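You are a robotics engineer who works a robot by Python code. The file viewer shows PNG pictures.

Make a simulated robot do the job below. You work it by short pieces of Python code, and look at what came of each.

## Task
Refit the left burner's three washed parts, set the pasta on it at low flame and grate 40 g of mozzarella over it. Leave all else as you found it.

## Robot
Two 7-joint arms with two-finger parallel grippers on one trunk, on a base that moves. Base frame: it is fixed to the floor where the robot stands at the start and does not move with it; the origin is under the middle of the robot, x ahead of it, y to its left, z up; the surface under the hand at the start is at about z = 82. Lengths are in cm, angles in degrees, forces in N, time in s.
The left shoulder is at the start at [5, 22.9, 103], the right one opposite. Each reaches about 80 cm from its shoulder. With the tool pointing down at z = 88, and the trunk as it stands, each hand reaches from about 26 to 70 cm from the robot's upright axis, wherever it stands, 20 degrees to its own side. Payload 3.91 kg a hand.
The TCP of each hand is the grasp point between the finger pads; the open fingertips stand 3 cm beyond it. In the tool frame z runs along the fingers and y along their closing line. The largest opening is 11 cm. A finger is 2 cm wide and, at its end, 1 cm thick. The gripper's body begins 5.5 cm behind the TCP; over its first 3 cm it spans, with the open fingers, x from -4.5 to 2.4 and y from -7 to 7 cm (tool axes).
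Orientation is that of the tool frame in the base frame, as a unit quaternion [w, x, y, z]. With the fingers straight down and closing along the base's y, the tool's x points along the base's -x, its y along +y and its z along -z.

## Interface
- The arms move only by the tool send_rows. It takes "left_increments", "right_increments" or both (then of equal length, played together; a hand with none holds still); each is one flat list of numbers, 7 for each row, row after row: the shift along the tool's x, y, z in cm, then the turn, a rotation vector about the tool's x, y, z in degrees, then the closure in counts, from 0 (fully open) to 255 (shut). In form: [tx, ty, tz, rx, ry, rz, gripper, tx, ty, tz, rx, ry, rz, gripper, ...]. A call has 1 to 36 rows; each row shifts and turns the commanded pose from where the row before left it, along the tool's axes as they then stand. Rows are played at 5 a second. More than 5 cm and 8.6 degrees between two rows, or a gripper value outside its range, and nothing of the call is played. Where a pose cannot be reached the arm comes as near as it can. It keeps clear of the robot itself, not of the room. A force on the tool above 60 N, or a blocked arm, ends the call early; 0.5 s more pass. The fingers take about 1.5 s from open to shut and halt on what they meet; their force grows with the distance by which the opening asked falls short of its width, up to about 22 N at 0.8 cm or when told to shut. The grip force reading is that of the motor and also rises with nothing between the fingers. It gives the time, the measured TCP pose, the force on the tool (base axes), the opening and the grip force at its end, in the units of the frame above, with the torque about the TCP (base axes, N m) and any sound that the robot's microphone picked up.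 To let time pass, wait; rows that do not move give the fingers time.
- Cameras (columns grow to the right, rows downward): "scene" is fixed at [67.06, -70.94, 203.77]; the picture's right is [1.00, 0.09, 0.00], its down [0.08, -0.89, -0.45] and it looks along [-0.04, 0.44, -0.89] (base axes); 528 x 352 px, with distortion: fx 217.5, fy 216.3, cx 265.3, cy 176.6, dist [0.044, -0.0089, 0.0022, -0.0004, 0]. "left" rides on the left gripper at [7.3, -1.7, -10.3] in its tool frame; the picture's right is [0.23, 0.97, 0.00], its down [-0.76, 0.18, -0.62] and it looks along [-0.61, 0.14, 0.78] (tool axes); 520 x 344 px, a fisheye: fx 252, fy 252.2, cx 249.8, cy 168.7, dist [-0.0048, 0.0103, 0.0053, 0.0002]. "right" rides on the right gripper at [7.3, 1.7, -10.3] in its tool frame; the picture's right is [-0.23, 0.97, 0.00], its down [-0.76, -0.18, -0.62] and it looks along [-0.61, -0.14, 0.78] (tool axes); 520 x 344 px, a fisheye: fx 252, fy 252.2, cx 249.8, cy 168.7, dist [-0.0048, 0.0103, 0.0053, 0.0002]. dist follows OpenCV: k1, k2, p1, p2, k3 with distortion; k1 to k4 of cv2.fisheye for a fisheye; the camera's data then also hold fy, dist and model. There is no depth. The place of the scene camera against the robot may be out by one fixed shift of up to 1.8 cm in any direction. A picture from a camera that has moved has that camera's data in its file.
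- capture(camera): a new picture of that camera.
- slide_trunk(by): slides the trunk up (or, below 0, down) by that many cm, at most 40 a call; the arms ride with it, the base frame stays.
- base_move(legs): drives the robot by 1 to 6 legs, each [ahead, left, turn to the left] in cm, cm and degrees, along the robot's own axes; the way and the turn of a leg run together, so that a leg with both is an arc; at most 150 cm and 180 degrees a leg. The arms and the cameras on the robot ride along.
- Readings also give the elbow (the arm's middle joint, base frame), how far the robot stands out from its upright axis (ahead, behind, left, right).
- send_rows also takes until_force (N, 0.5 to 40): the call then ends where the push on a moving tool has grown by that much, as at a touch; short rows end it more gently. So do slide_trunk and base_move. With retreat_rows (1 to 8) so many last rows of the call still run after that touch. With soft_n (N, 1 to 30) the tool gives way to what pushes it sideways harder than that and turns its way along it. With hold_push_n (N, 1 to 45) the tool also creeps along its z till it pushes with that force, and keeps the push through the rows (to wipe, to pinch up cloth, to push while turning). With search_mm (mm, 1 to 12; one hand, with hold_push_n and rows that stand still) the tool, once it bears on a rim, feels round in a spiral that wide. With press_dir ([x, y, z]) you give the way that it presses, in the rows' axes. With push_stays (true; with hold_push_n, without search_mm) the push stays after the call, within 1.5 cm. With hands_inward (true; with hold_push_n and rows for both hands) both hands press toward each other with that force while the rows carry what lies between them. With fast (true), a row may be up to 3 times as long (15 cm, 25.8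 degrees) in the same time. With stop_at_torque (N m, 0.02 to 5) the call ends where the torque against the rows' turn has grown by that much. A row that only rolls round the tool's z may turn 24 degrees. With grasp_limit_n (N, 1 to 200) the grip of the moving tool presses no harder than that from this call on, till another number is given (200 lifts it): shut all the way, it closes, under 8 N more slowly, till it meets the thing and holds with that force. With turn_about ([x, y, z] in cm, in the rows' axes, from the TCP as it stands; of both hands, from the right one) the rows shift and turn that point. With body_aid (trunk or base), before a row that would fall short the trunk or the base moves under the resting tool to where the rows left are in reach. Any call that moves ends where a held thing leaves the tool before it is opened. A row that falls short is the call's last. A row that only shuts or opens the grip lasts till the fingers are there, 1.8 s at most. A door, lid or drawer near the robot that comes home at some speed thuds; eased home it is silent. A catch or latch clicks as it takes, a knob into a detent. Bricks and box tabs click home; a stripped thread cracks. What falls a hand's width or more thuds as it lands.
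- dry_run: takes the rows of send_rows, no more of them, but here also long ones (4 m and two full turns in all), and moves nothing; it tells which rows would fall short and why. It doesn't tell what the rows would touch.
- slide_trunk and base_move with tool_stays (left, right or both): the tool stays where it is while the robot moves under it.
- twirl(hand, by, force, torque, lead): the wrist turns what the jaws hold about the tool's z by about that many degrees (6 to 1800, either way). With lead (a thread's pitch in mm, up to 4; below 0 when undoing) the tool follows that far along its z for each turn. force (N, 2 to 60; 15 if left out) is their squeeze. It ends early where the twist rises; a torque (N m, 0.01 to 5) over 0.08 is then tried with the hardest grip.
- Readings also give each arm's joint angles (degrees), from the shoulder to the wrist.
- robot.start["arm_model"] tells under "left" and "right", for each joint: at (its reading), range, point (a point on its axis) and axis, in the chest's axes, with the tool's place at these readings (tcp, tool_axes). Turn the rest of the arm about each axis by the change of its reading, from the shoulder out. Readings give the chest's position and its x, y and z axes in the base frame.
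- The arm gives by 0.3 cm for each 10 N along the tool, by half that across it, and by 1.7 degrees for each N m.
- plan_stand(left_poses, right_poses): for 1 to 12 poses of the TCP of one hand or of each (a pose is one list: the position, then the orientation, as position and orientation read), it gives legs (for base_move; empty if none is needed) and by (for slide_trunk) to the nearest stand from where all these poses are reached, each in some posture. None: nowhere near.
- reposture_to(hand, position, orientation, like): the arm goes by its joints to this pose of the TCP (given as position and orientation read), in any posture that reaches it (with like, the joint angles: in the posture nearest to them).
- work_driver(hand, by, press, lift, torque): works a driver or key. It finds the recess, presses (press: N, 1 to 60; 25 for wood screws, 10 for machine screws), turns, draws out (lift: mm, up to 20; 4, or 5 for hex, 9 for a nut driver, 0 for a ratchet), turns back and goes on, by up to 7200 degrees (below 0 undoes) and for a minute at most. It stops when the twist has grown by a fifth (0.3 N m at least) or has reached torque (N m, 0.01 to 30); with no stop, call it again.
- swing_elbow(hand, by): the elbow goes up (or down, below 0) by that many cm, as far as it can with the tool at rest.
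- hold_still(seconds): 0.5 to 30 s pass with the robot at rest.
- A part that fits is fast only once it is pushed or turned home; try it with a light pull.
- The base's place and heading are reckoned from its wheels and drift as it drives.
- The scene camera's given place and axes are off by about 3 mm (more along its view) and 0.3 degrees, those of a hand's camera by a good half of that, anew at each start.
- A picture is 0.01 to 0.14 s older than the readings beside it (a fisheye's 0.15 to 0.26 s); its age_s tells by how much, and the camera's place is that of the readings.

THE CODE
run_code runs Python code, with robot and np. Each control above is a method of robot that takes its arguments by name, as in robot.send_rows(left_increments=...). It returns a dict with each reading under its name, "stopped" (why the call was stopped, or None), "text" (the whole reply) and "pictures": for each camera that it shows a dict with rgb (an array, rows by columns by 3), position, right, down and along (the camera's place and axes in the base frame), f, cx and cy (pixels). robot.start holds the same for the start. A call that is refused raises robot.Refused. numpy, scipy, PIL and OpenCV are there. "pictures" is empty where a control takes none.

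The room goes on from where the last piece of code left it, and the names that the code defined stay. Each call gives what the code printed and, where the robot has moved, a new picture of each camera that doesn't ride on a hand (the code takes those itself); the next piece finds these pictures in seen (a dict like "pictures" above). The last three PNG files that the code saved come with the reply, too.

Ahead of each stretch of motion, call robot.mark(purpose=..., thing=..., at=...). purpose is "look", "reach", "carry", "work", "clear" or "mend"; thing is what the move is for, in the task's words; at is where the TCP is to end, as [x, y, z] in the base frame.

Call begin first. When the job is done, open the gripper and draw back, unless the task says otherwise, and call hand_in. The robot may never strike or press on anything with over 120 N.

Request:
begin()

```text
The code runs in /workdir/runs/start0.
time: 0.0
left_position: [24.73, 33.58, 104.02]
left_orientation: [0.001, 0.0, 1.0, 0.001]
left_wrist_force: [1.1, 0.1, 0.4]
left_torque: [0.0, 0.0, -0.02]
left_grip_width: 11.0
left_finger_force: 0.2
left_joint angles: [25.5, 116.6, 8.1, 128.7, -48.6, 99.6, -141.8]
left_elbow: [0.69, 50.36, 116.68]
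right_position: [39.86, -31.84, 103.38]
right_orientation: [0.0, 0.001, 1.0, 0.0]
right_wrist_force: [0.1, 0.2, 0.4]
right_torque: [0.02, 0.01, 0.01]
right_grip_width: 11.03
right_finger_force: 0.0
right_joint angles: [111.2, 63.0, -80.1, 103.5, -72.5, 115.2, -134.6]
right_elbow: [19.72, -49.64, 108.98]
trunk travel left (down, up): [-25.0, 25.3]
robot x, y, heading: [0.13, 0.13, -0.2]
stands out: [44.7, 29.5, 57.9, 56.1]
chest position: [0.02, 0.12, 102.92]
chest axes: [[1.0, 0.0, 0.0], [0.0, 1.0, 0.0], [0.0, 0.0, 1.0]]
at 0 s; pictures: scene
```

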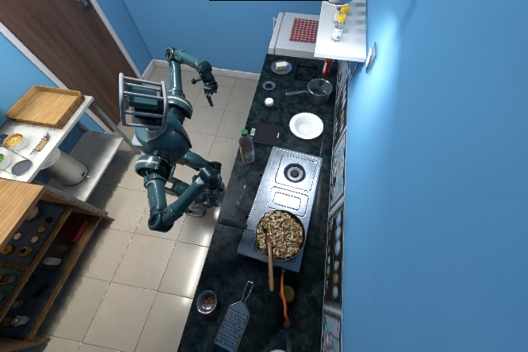

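```python
import numpy as np, cv2, os
from PIL import Image
print(robot.start.keys())
print(robot.start['pictures'].keys())
p=robot.start['pictures']['scene']
print({k:v for k,v in p.items() if k!='rgb'})
def save(p,name,s=3,crop=None):
    im=p['rgb']
    if crop: im=im[crop[1]:crop[3],crop[0]:crop[2]]
    im=cv2.resize(im,None,fx=s,fy=s,interpolation=cv2.INTER_CUBIC)
    Image.fromarray(im).save(name)
save(p,'s.png',5,(180,0,400,352))
l=robot.capture(camera='left'); r=robot.capture(camera='right')
print(l.keys())
pl=l['pictures']['left']; pr=r['pictures']['right']
print({k:v for k,v in pl.items() if k!='rgb'})
save(pl,'l.png',2); save(pr,'r.png',2)
print(robot.start['arm_model'])
```

```text
dict_keys(['stopped', 'text', 'time', 'left_position', 'left_orientation', 'left_wrist_force', 'left_torque', 'left_grip_width', 'left_finger_force', 'left_joint angles', 'left_elbow', 'right_position', 'right_orientation', 'right_wrist_force', 'right_torque', 'right_grip_width', 'right_finger_force', 'right_joint angles', 'right_elbow', 'trunk travel left (down, up)', 'robot x, y, heading', 'stands out', 'chest position', 'chest axes', 'pictures', 'arm_model'])
dict_keys(['scene', 'right', 'left'])
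{'position': array([ 67.06, -70.94, 203.77]), 'right': array([0.9961, 0.0877, 0.    ]), 'down': array([ 0.0785, -0.8913, -0.4466]), 'along': array([-0.0392,  0.4448, -0.8948]), 'f': 217.5, 'cx': 265.3, 'cy': 176.6, 'fy': 216.3, 'dist': array([ 0.044 , -0.0089,  0.0022, -0.0004,  0.    ]), 'model': 'radial', 'age_s': 0.04}
dict_keys(['stopped', 'text', 'taken', 'pictures'])
{'position': array([ 17.43,  31.83, 114.27]), 'right': array([-2.288e-01,  9.735e-01,  9.000e-04]), 'down': array([0.7605, 0.1782, 0.6246]), 'along': array([ 0.6078,  0.1436, -0.781 ]), 'f': 252.0, 'cx': 249.8, 'cy': 168.7, 'fy': 252.2, 'dist': array([-0.0048,  0.0103,  0.0053,  0.0002]), 'model': 'fisheye', 'age_s': 0.199}
{'left': {'at': [25.48, 116.6, 8.11, 128.73, -48.55, 99.58, -141.75], 'range': [[-66.0, 170.0], [-23.0, 147.0], [-147.0, 147.0], [2.0, 144.0], [-164.0, 164.0], [-115.0, 115.0], [-172.0, 172.0]], 'point': [[5.0, 16.46, 0.0], [5.0, 22.9, 0.0], [3.21, 31.22, 3.76], [0.71, 50.49, 13.61], [8.9, 45.96, 16.53], [24.71, 33.54, 19.96], [24.73, 33.54, 14.46]], 'axis': [[0.0, -1.0, 0.0], [0.9027, 0.0, 0.4303], [0.1927, -0.8941, -0.4043], [0.5083, 0.4433, -0.7383], [-0.7753, 0.6088, -0.1682], [0.6174, 0.7866, 0.0009], [-0.0019, 0.0004, 1.0]], 'slides': [False, False, False, False, False, False, False], 'tcp': [24.75, 33.54, 0.96], 'tool_axes': [[-1.0, -0.0021, -0.0019], [-0.0021, 1.0, -0.0004], [0.0019, -0.0004, -1.0]]}, 'right': {'at': [111.23, 62.98, -80.15, 103.48, -72.53, 115.16, -134.64], 'range': [[-66.0, 170.0], [-23.0, 147.0], [-147.0, 147.0], [2.0, 144.0], [-164.0, 164.0], [-115.0, 115.0], [-172.0, 172.0]], 'point': [[5.0, -16.46, 0.0], [5.0, -22.9, 0.0], [8.94, -31.18, 1.53], [19.64, -49.62, 6.05], [26.93, -44.97, 10.68], [39.92, -31.86, 19.37], [39.92, -31.85, 13.87]], 'axis': [[0.0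, -1.0, 0.0], [0.362, 0.0, -0.9322], [0.4235, -0.8908, 0.1645], [-0.4988, -0.0777, 0.8632], [0.6367, 0.6429, 0.4257], [-0.7107, 0.7035, 0.0005], [0.0001, 0.0008, -1.0]], 'slides': [False, False, False, False, False, False, False], 'tcp': [39.92, -31.84, 0.37], 'tool_axes': [[-1.0, 0.0012, -0.0001], [0.0012, 1.0, 0.0008], [0.0001, 0.0008, -1.0]]}}
at 0 s; pictures: s.png, l.png, r.png
```

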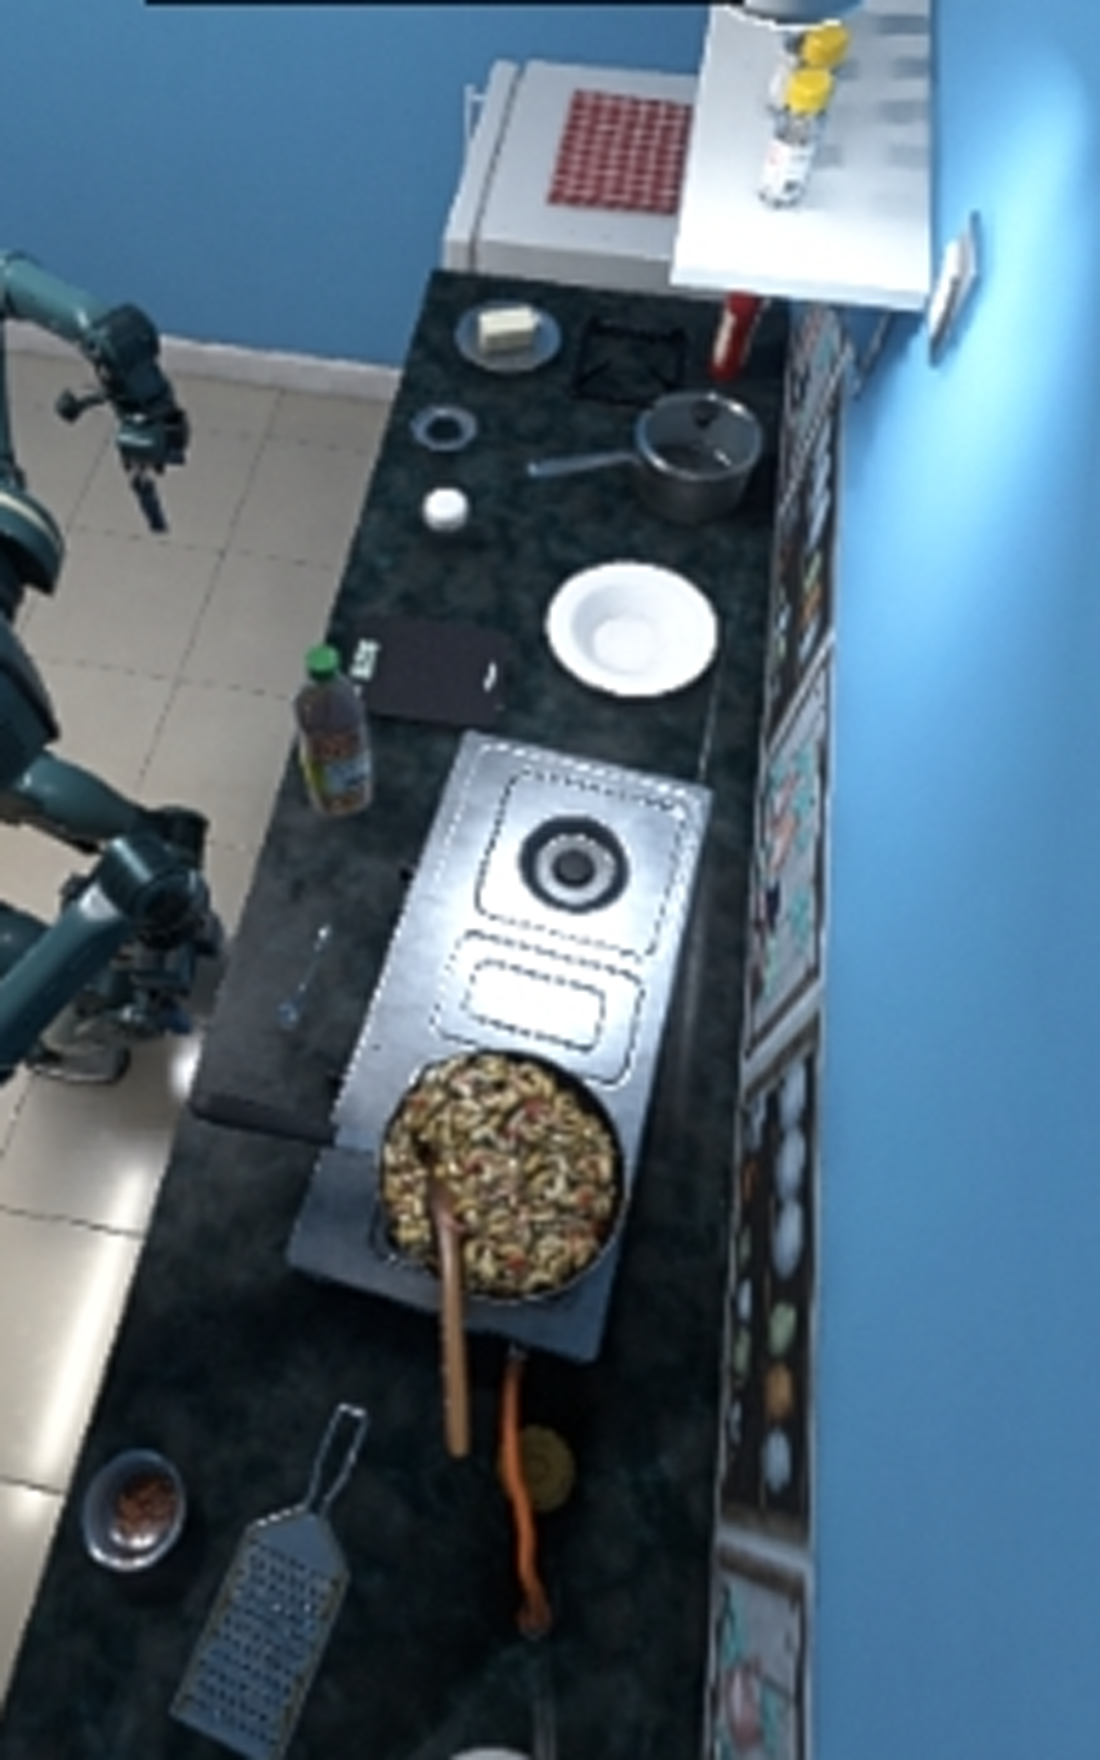

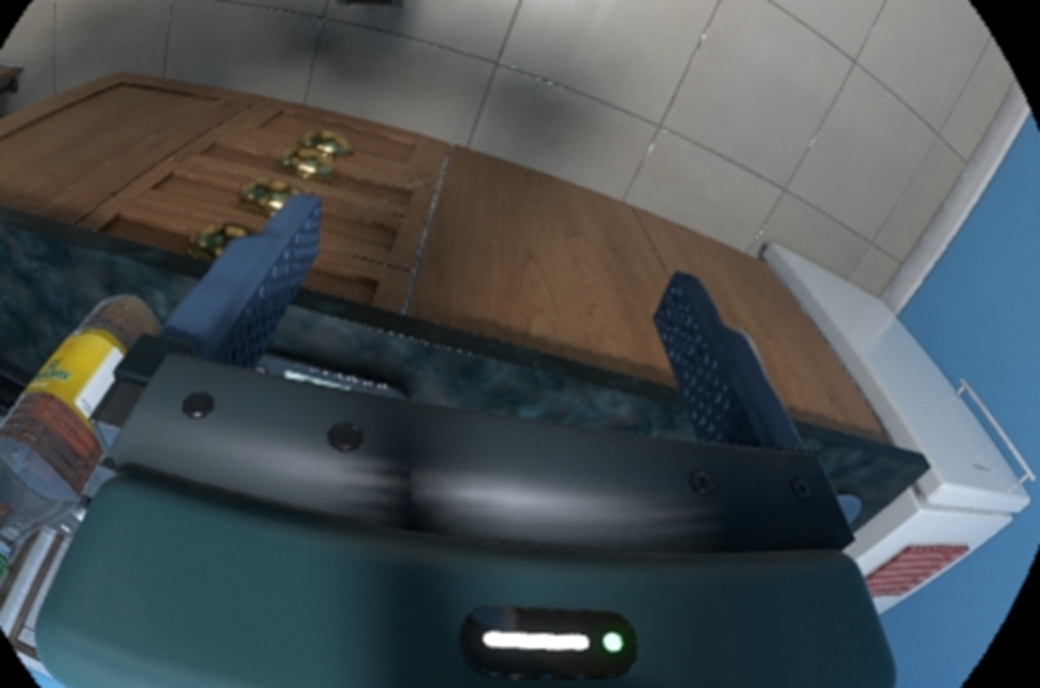

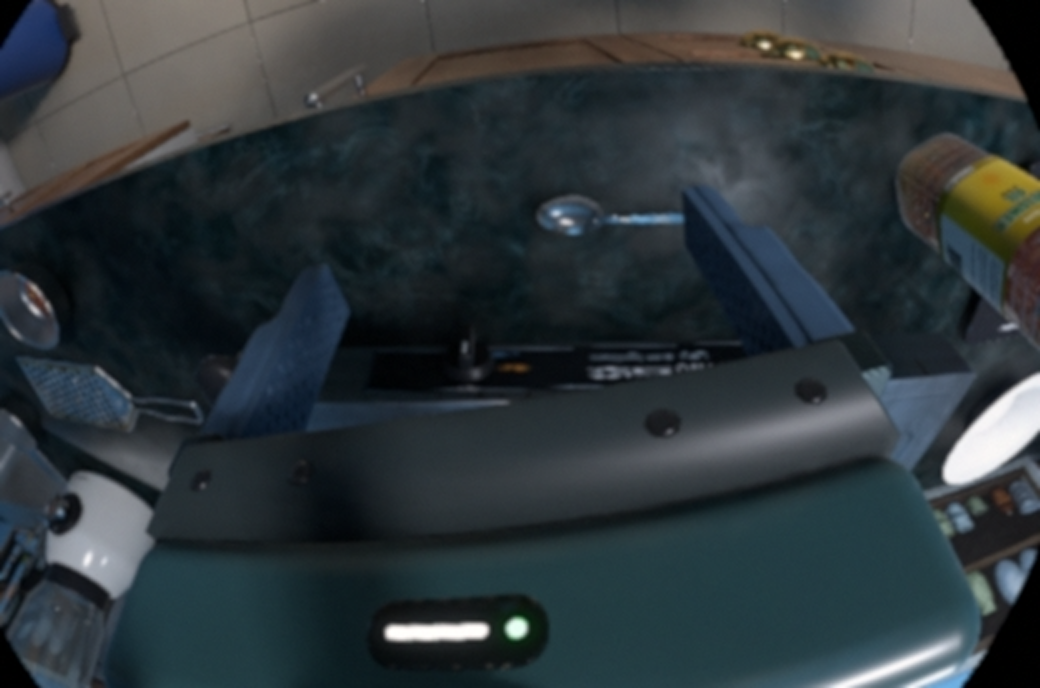

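```python
from scipy.spatial.transform import Rotation as Rot
def Kof(p): return np.array([[p['f'],0,p['cx']],[0,p.get('fy',p['f']),p['cy']],[0,0,1.]])
def Rof(p): return np.array([p['right'],p['down'],p['along']])
def ray(p,u,v):
    pt=np.array([[[u,v]]],float)
    if p['model']=='fisheye': n=cv2.fisheye.undistortPoints(pt,Kof(p),np.array(p['dist'],float))[0,0]
    else: n=cv2.undistortPoints(pt,Kof(p),np.array(p['dist'],float))[0,0]
    d=Rof(p).T@np.array([n[0],n[1],1.]); return d/np.linalg.norm(d)
def hit(p,u,v,z):
    d=ray(p,u,v); o=np.array(p['position']); return o+d*(z-o[2])/d[2]
def proj(p,X):
    X=np.atleast_2d(np.array(X,float)); c=(X-np.array(p['position']))@Rof(p).T
    if p['model']=='fisheye':
        r=np.hypot(c[:,0],c[:,1]); th=np.arctan2(r,c[:,2]); k=p['dist']
        td=th*(1+k[0]*th**2+k[1]*th**4+k[2]*th**6+k[3]*th**8)
        s=td/np.maximum(r,1e-9)
        return np.c_[p['f']*c[:,0]*s+p['cx'],p['fy']*c[:,1]*s+p['cy']]
    return cv2.projectPoints(c.reshape(-1,1,3),np.zeros(3),np.zeros(3),Kof(p),np.array(p['dist'],float))[0][:,0]
def tri(obs):
    A=np.zeros((3,3));b=np.zeros(3)
    for p,u,v in obs:
        d=ray(p,u,v);M=np.eye(3)-np.outer(d,d);A+=M;b+=M@np.array(p['position'])
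    X=np.linalg.solve(A,b)
    return X,[np.round(proj(p,X)[0]-[u,v],1) for p,u,v in obs]
def ortho(p,z,xr,yr,s=10,name=None,grid=5,gain=1.0,gamma=1.0):
    # top view: image up = +x, image left = +y
    xs=np.arange(xr[1],xr[0],-1/s); ys=np.arange(yr[1],yr[0],-1/s)
    YY,XX=np.meshgrid(ys,xs)
    P=np.c_[XX.ravel(),YY.ravel(),np.full(XX.size,z)]
    uv=proj(p,P).astype(np.float32)
    im=cv2.remap(p['rgb'],uv[:,0].reshape(XX.shape),uv[:,1].reshape(XX.shape),cv2.INTER_CUBIC)
    im=(255*np.clip(gain*(im/255.)**gamma,0,1)).astype(np.uint8).copy()
    if grid:
        for x in np.arange(np.ceil(xr[0]/grid)*grid,xr[1],grid):
            r=int(round((xr[1]-x)*s)); cv2.putText(im,'%g'%x,(2,r+4),0,0.4,(255,255,0),1)
            for y in np.arange(np.ceil(yr[0]/grid)*grid,yr[1],grid):
                c=int(round((yr[1]-y)*s)); cv2.circle(im,(c,r),1,(255,255,0),-1)
        for y in np.arange(np.ceil(yr[0]/grid)*grid,yr[1],grid):
            c=int(round((yr[1]-y)*s)); cv2.putText(im,'%g'%y,(c-10,12),0,0.4,(255,255,0),1)
    if name: Image.fromarray(im).save(name)
    return im
def save(p,name,s=2,crop=None,gamma=1.0,gain=1.0):
    im=p['rgb']
    if crop: im=im[crop[1]:crop[3],crop[0]:crop[2]]
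    im=cv2.resize(im,None,fx=s,fy=s,interpolation=cv2.INTER_CUBIC)
    im=(255*np.clip(gain*(im/255.)**gamma,0,1)).astype(np.uint8)
    Image.fromarray(im).save(name)
S0=robot.start['pictures']['scene']
ortho(S0,82,(20,100),(-10,90),12,'o1.png',gamma=0.6)
ortho(S0,82,(20,100),(-110,0),12,'o2.png',gamma=0.6)
save(S0,'s.png',10,(250,45,350,150),gamma=0.6)
```

```text
at 0 s; pictures: o1.png, o2.png, s.png
```

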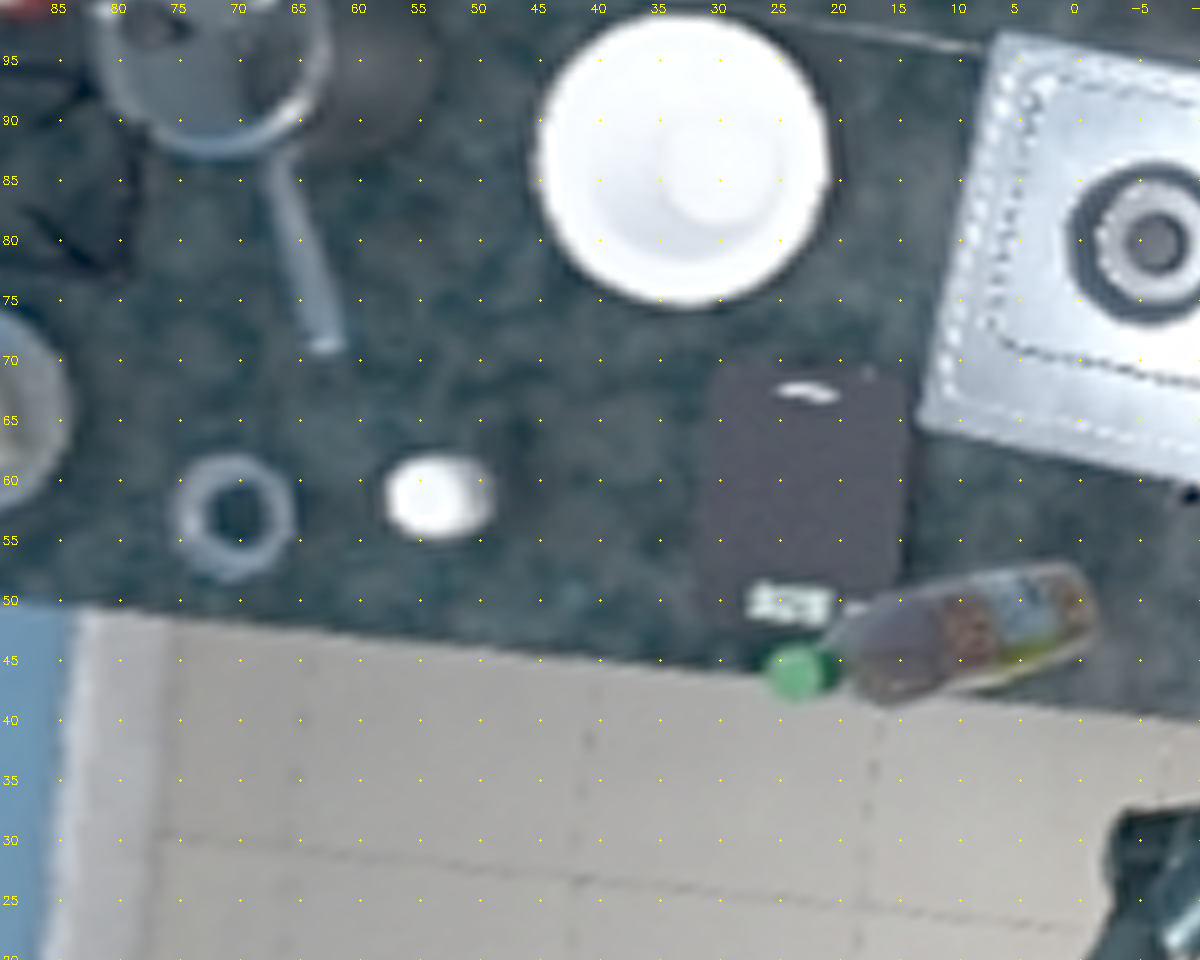

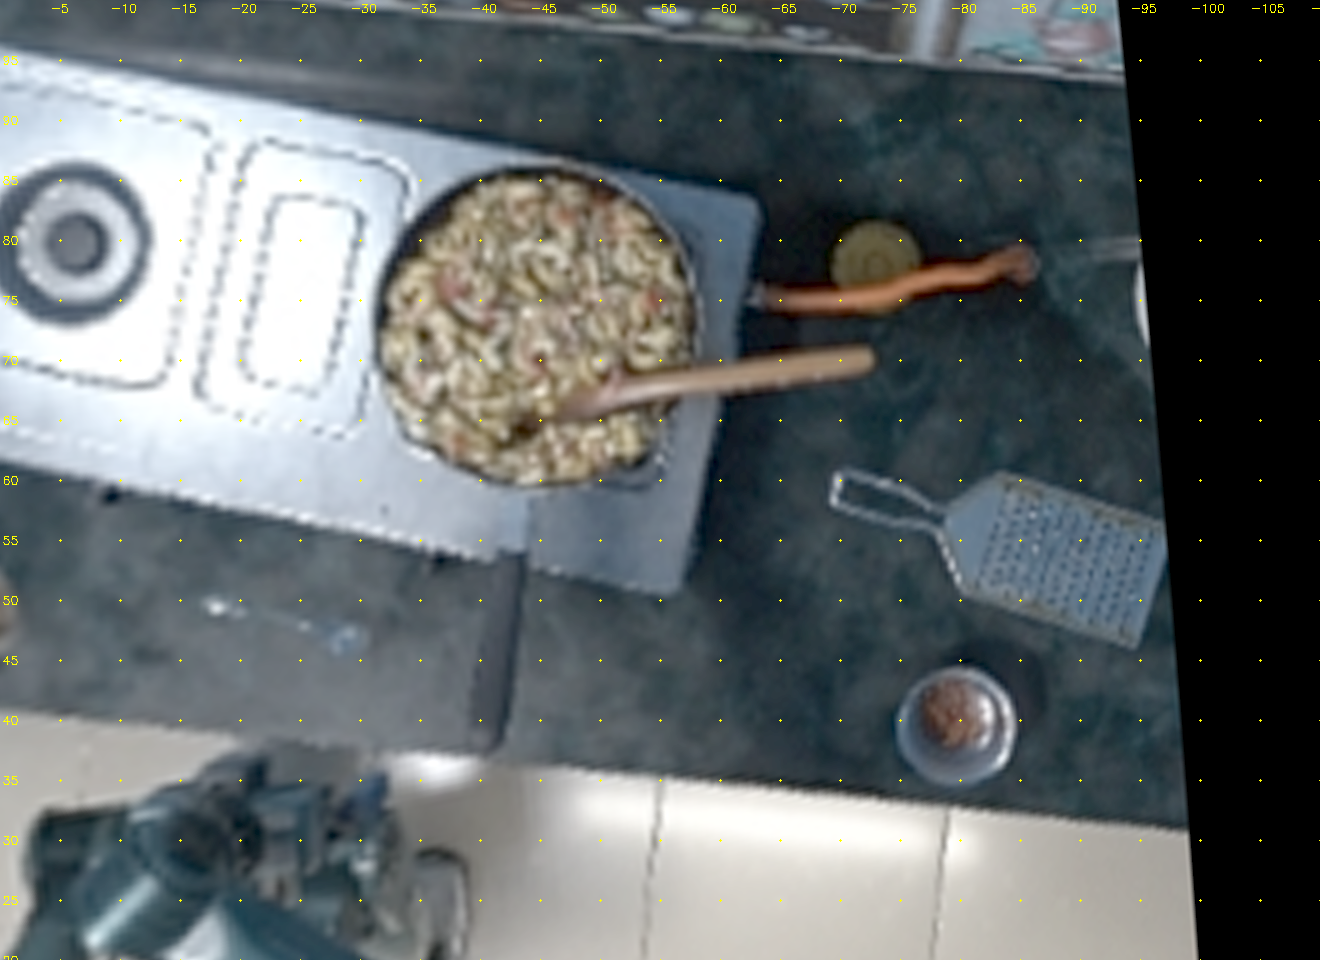

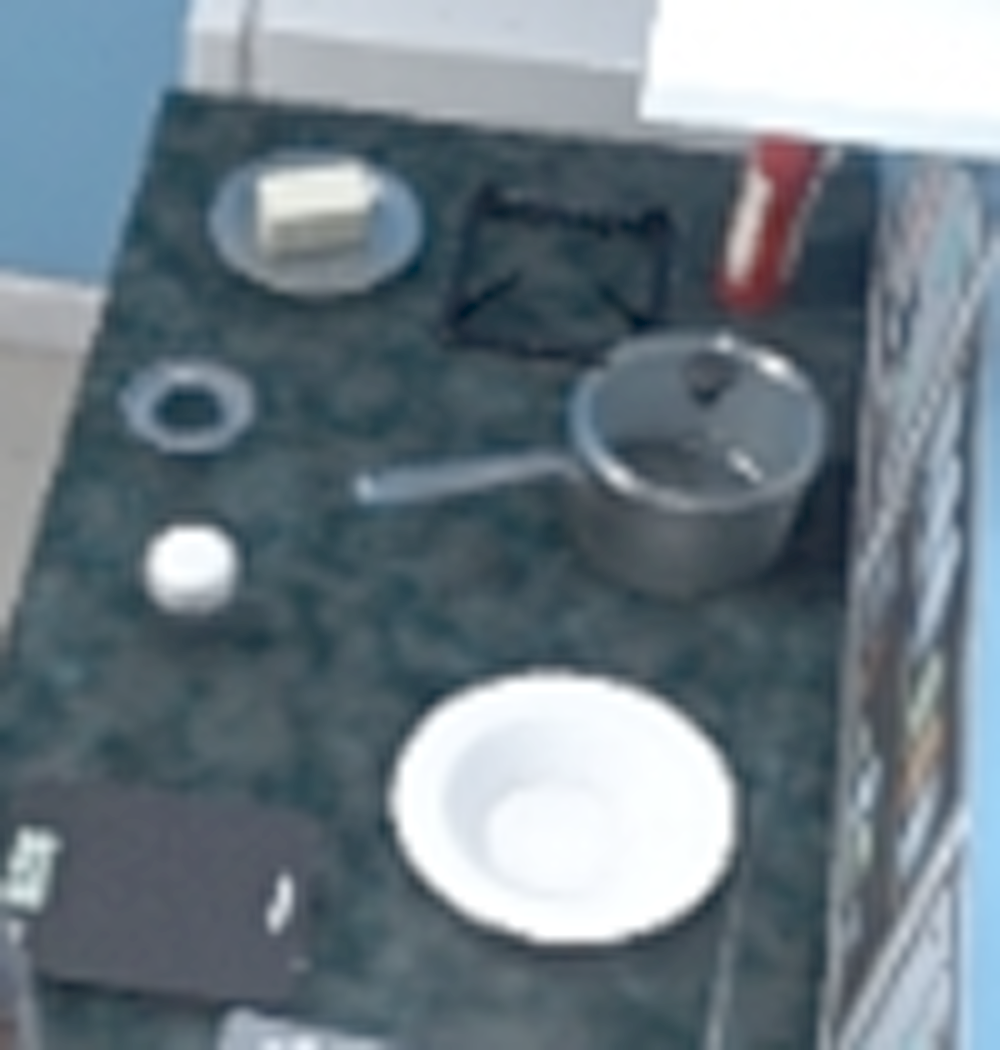

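```python
def cap(cam,n=1):
    ps=[robot.capture(camera=cam)['pictures'][cam] for i in range(n)]
    p=dict(ps[-1]); p['rgb']=np.mean([q['rgb'].astype(float) for q in ps],0).round().astype(np.uint8); return p
S0=cap('scene',8); L0=cap('left',6); R0=cap('right',6)
save(S0,'s.png',3,gamma=0.7)
save(R0,'r.png',5,(0,0,260,344),gamma=0.6)
save(R0,'r2.png',6,(150,120,400,240),gamma=0.6)
print(robot.capture(camera='scene')['text'])
```

```text
taken
at 0 s; pictures: s.png, r.png, r2.png
```

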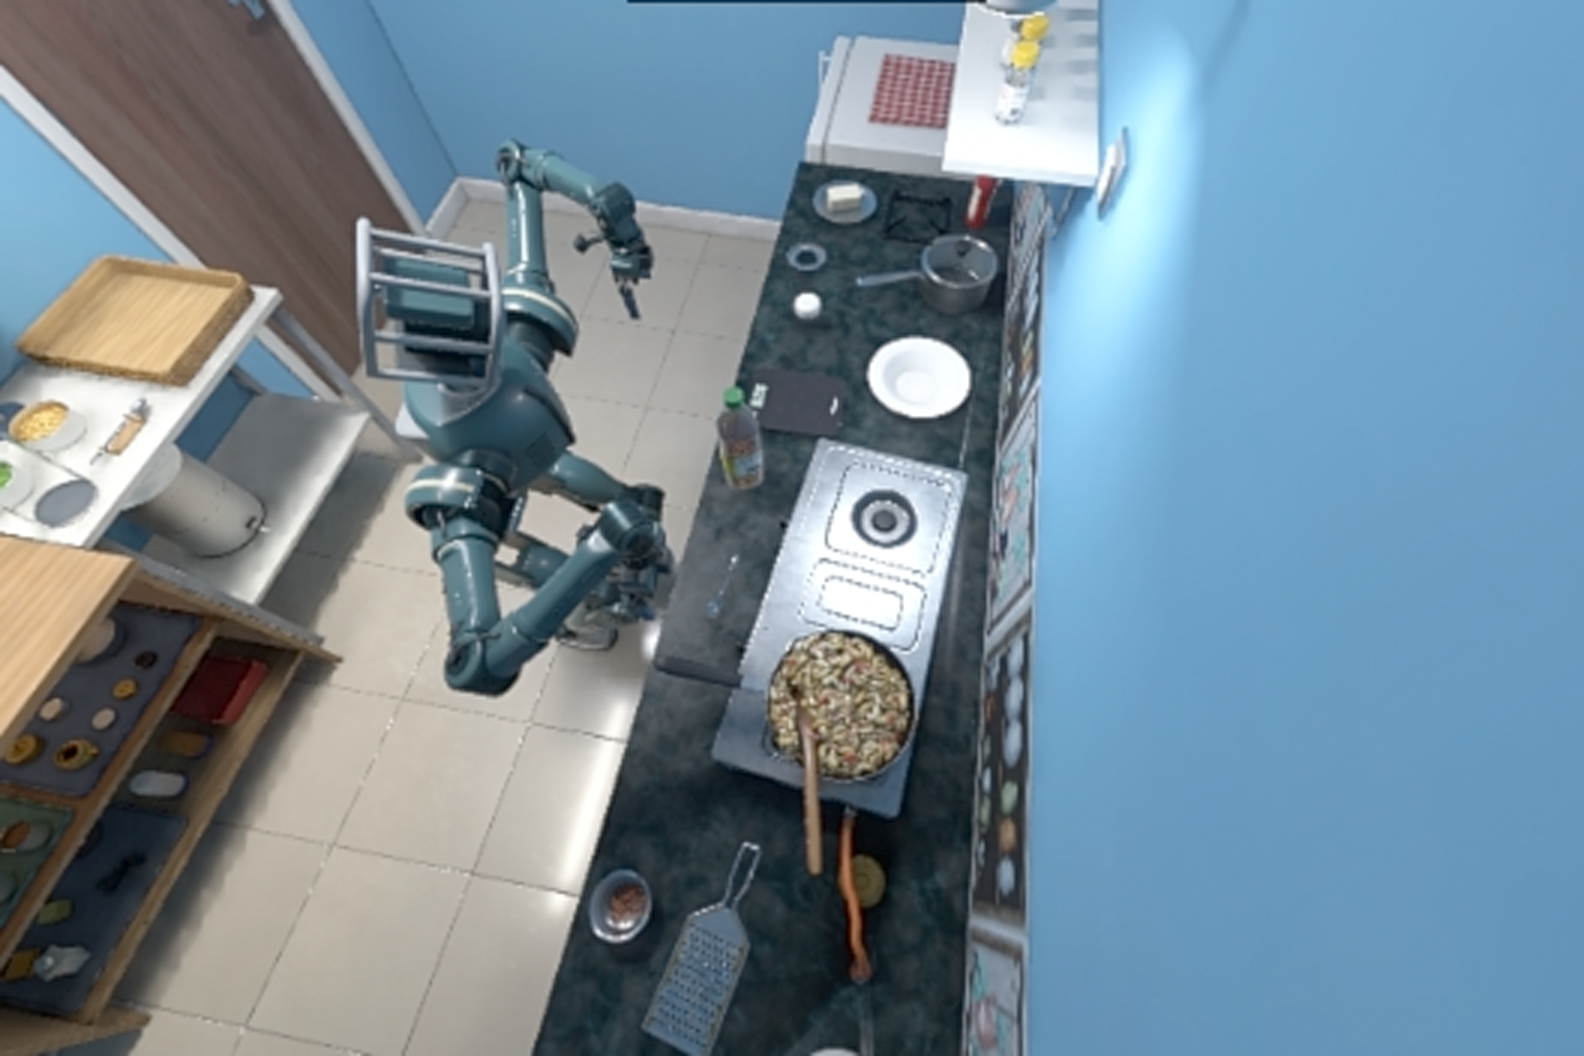

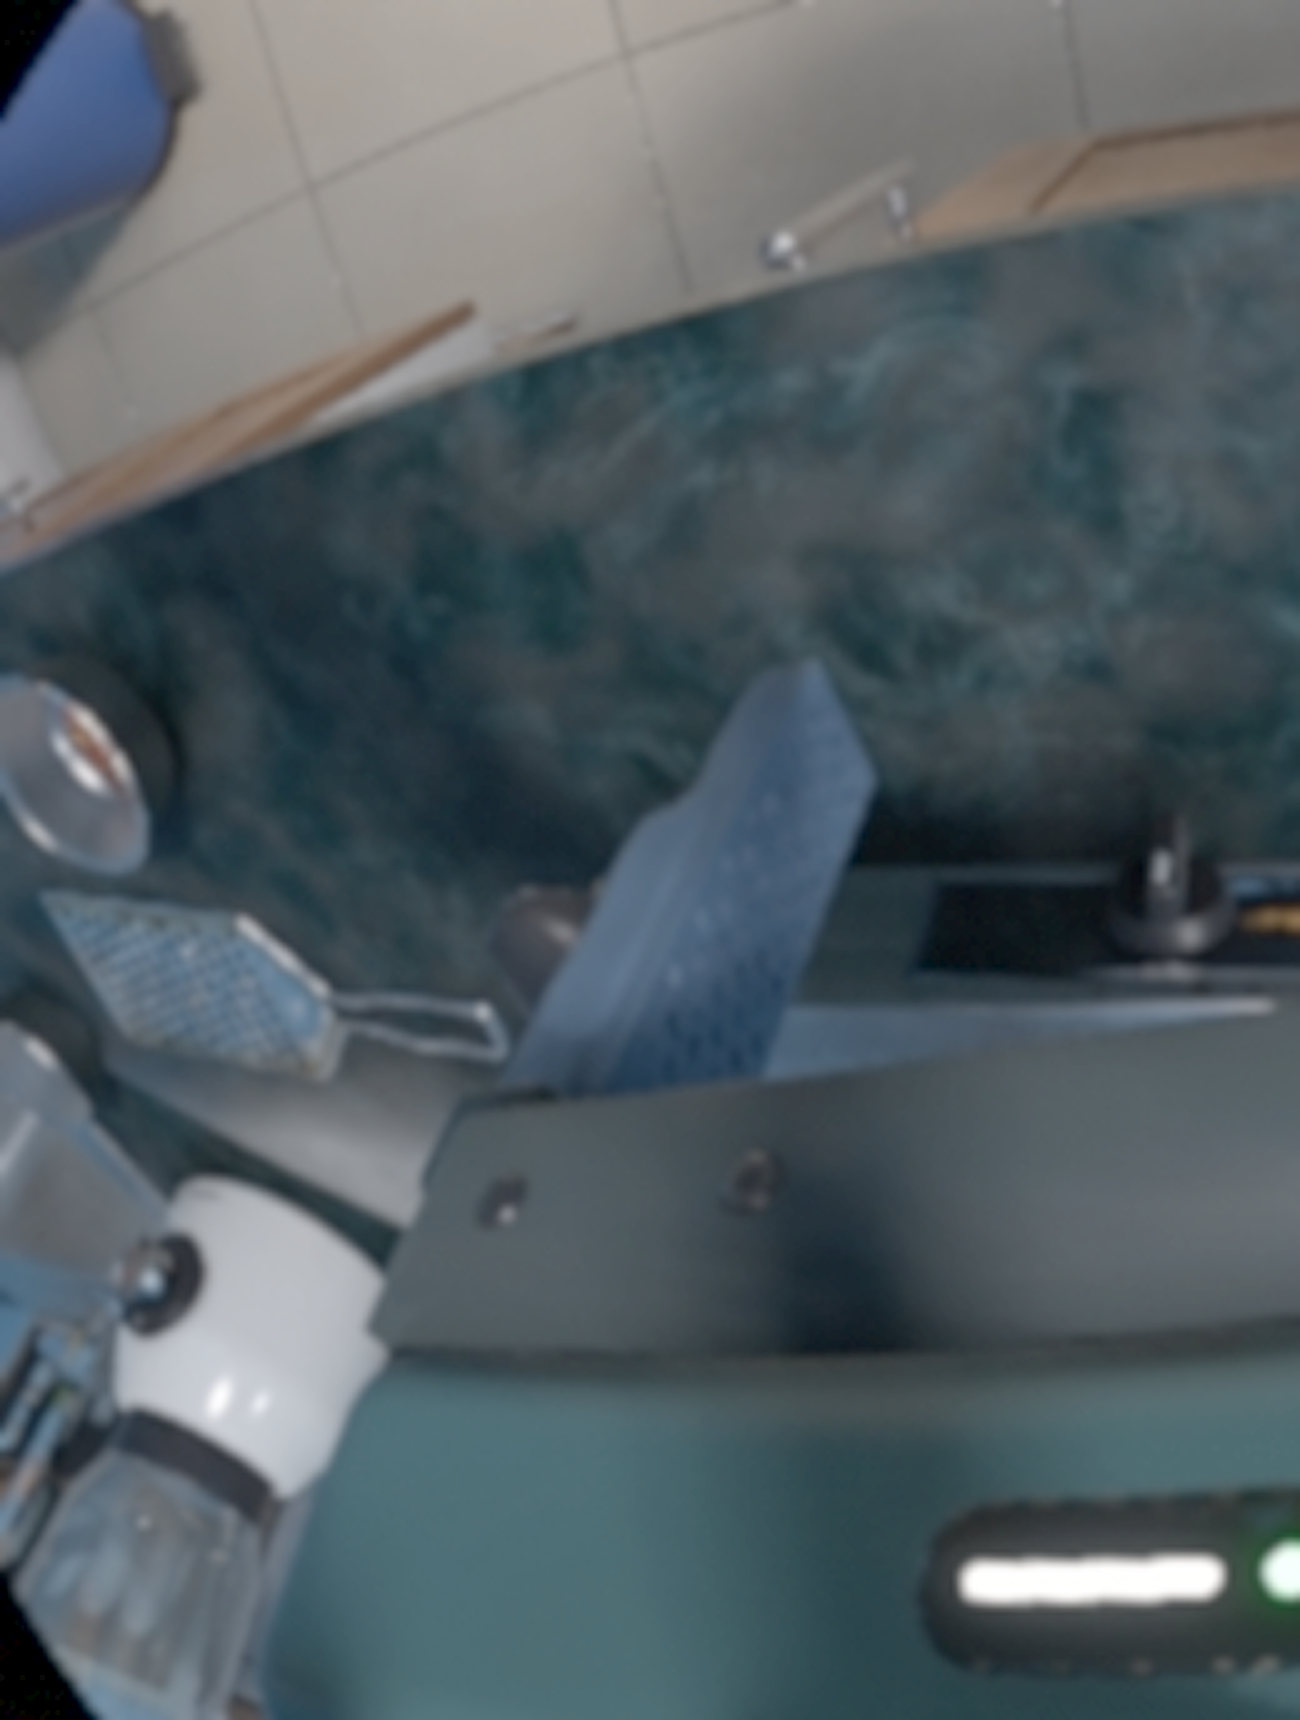

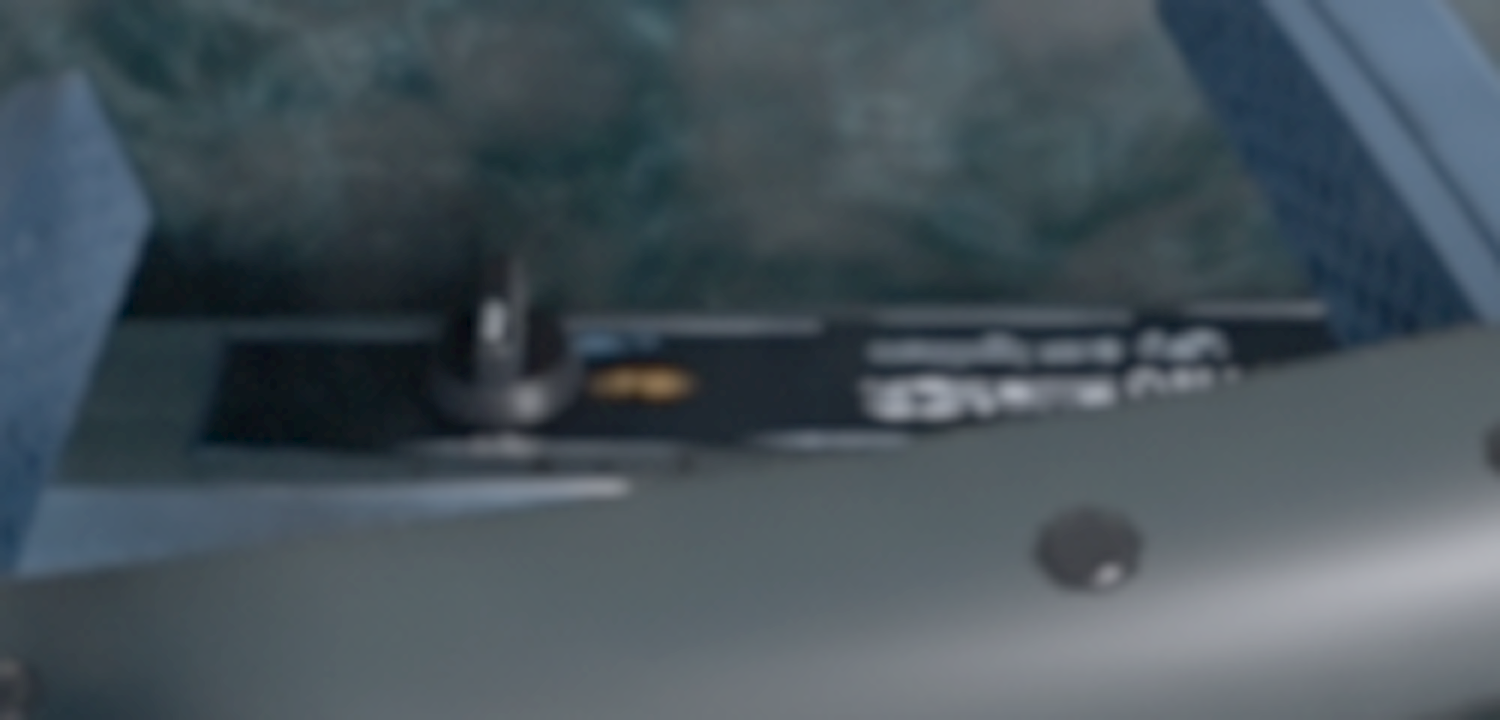

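```python
np.set_printoptions(precision=2,suppress=True,linewidth=160)
for nm,uv in [('cab bottom',(455,145)),('cab bottom2',(120,73)),('cab b3',(760,250)),('base',(370,3))]:
    print(nm,hit(L0,uv[0]/2,uv[1]/2,0))
for uv in [(415,315),(700,388),(925,455),(0,210)]: print('edge L',hit(L0,uv[0]/2,uv[1]/2,79))
for uv in [(600,68),(300,112),(900,80),(100,182)]: print('edge R',hit(R0,uv[0]/2,uv[1]/2,82))
for nm,uv,z in [('door tip',(340,660),5),('table leg',(420,460),0),('wheel',(612,640),3),('table corner',(278,288),75),('wall',(600,210),0),('wall',(780,230),0)]:
    print(nm,hit(S0,uv[0]/3,uv[1]/3,z))
ortho(S0,0,(-90,70),(-130,150),4,'o1.png',grid=20,gamma=0.7)
save(S0,'s.png',10,(160,140,280,240),gamma=0.6)
save(S0,'s2.png',10,(215,190,325,340),gamma=0.6)
```

```text
cab bottom [53.19 29.73  0.  ]
cab bottom2 [ 44.03 -61.94   0.  ]
cab b3 [ 59.23 116.68   0.  ]
base [23.58  4.9   0.  ]
edge L [44.13 30.54 79.  ]
edge L [46.68 60.14 79.  ]
edge L [ 52.95 111.54  79.  ]
edge L [ 40.13 -17.28  79.  ]
edge R [ 38.16 -25.17  82.  ]
edge R [ 36.03 -44.31  82.  ]
edge R [40.54 -1.97 82.  ]
edge R [ 34.32 -63.6   82.  ]
door tip [-75.65 -28.29   5.  ]
table leg [-80.53  46.98  -0.  ]
wheel [  3.92 -15.08   3.  ]
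table corner [-80.33  52.56  75.  ]
wall [-45.24 186.05   0.  ]
wall [ 37.73 180.81   0.  ]
at 0 s; pictures: o1.png, s.png, s2.png
```

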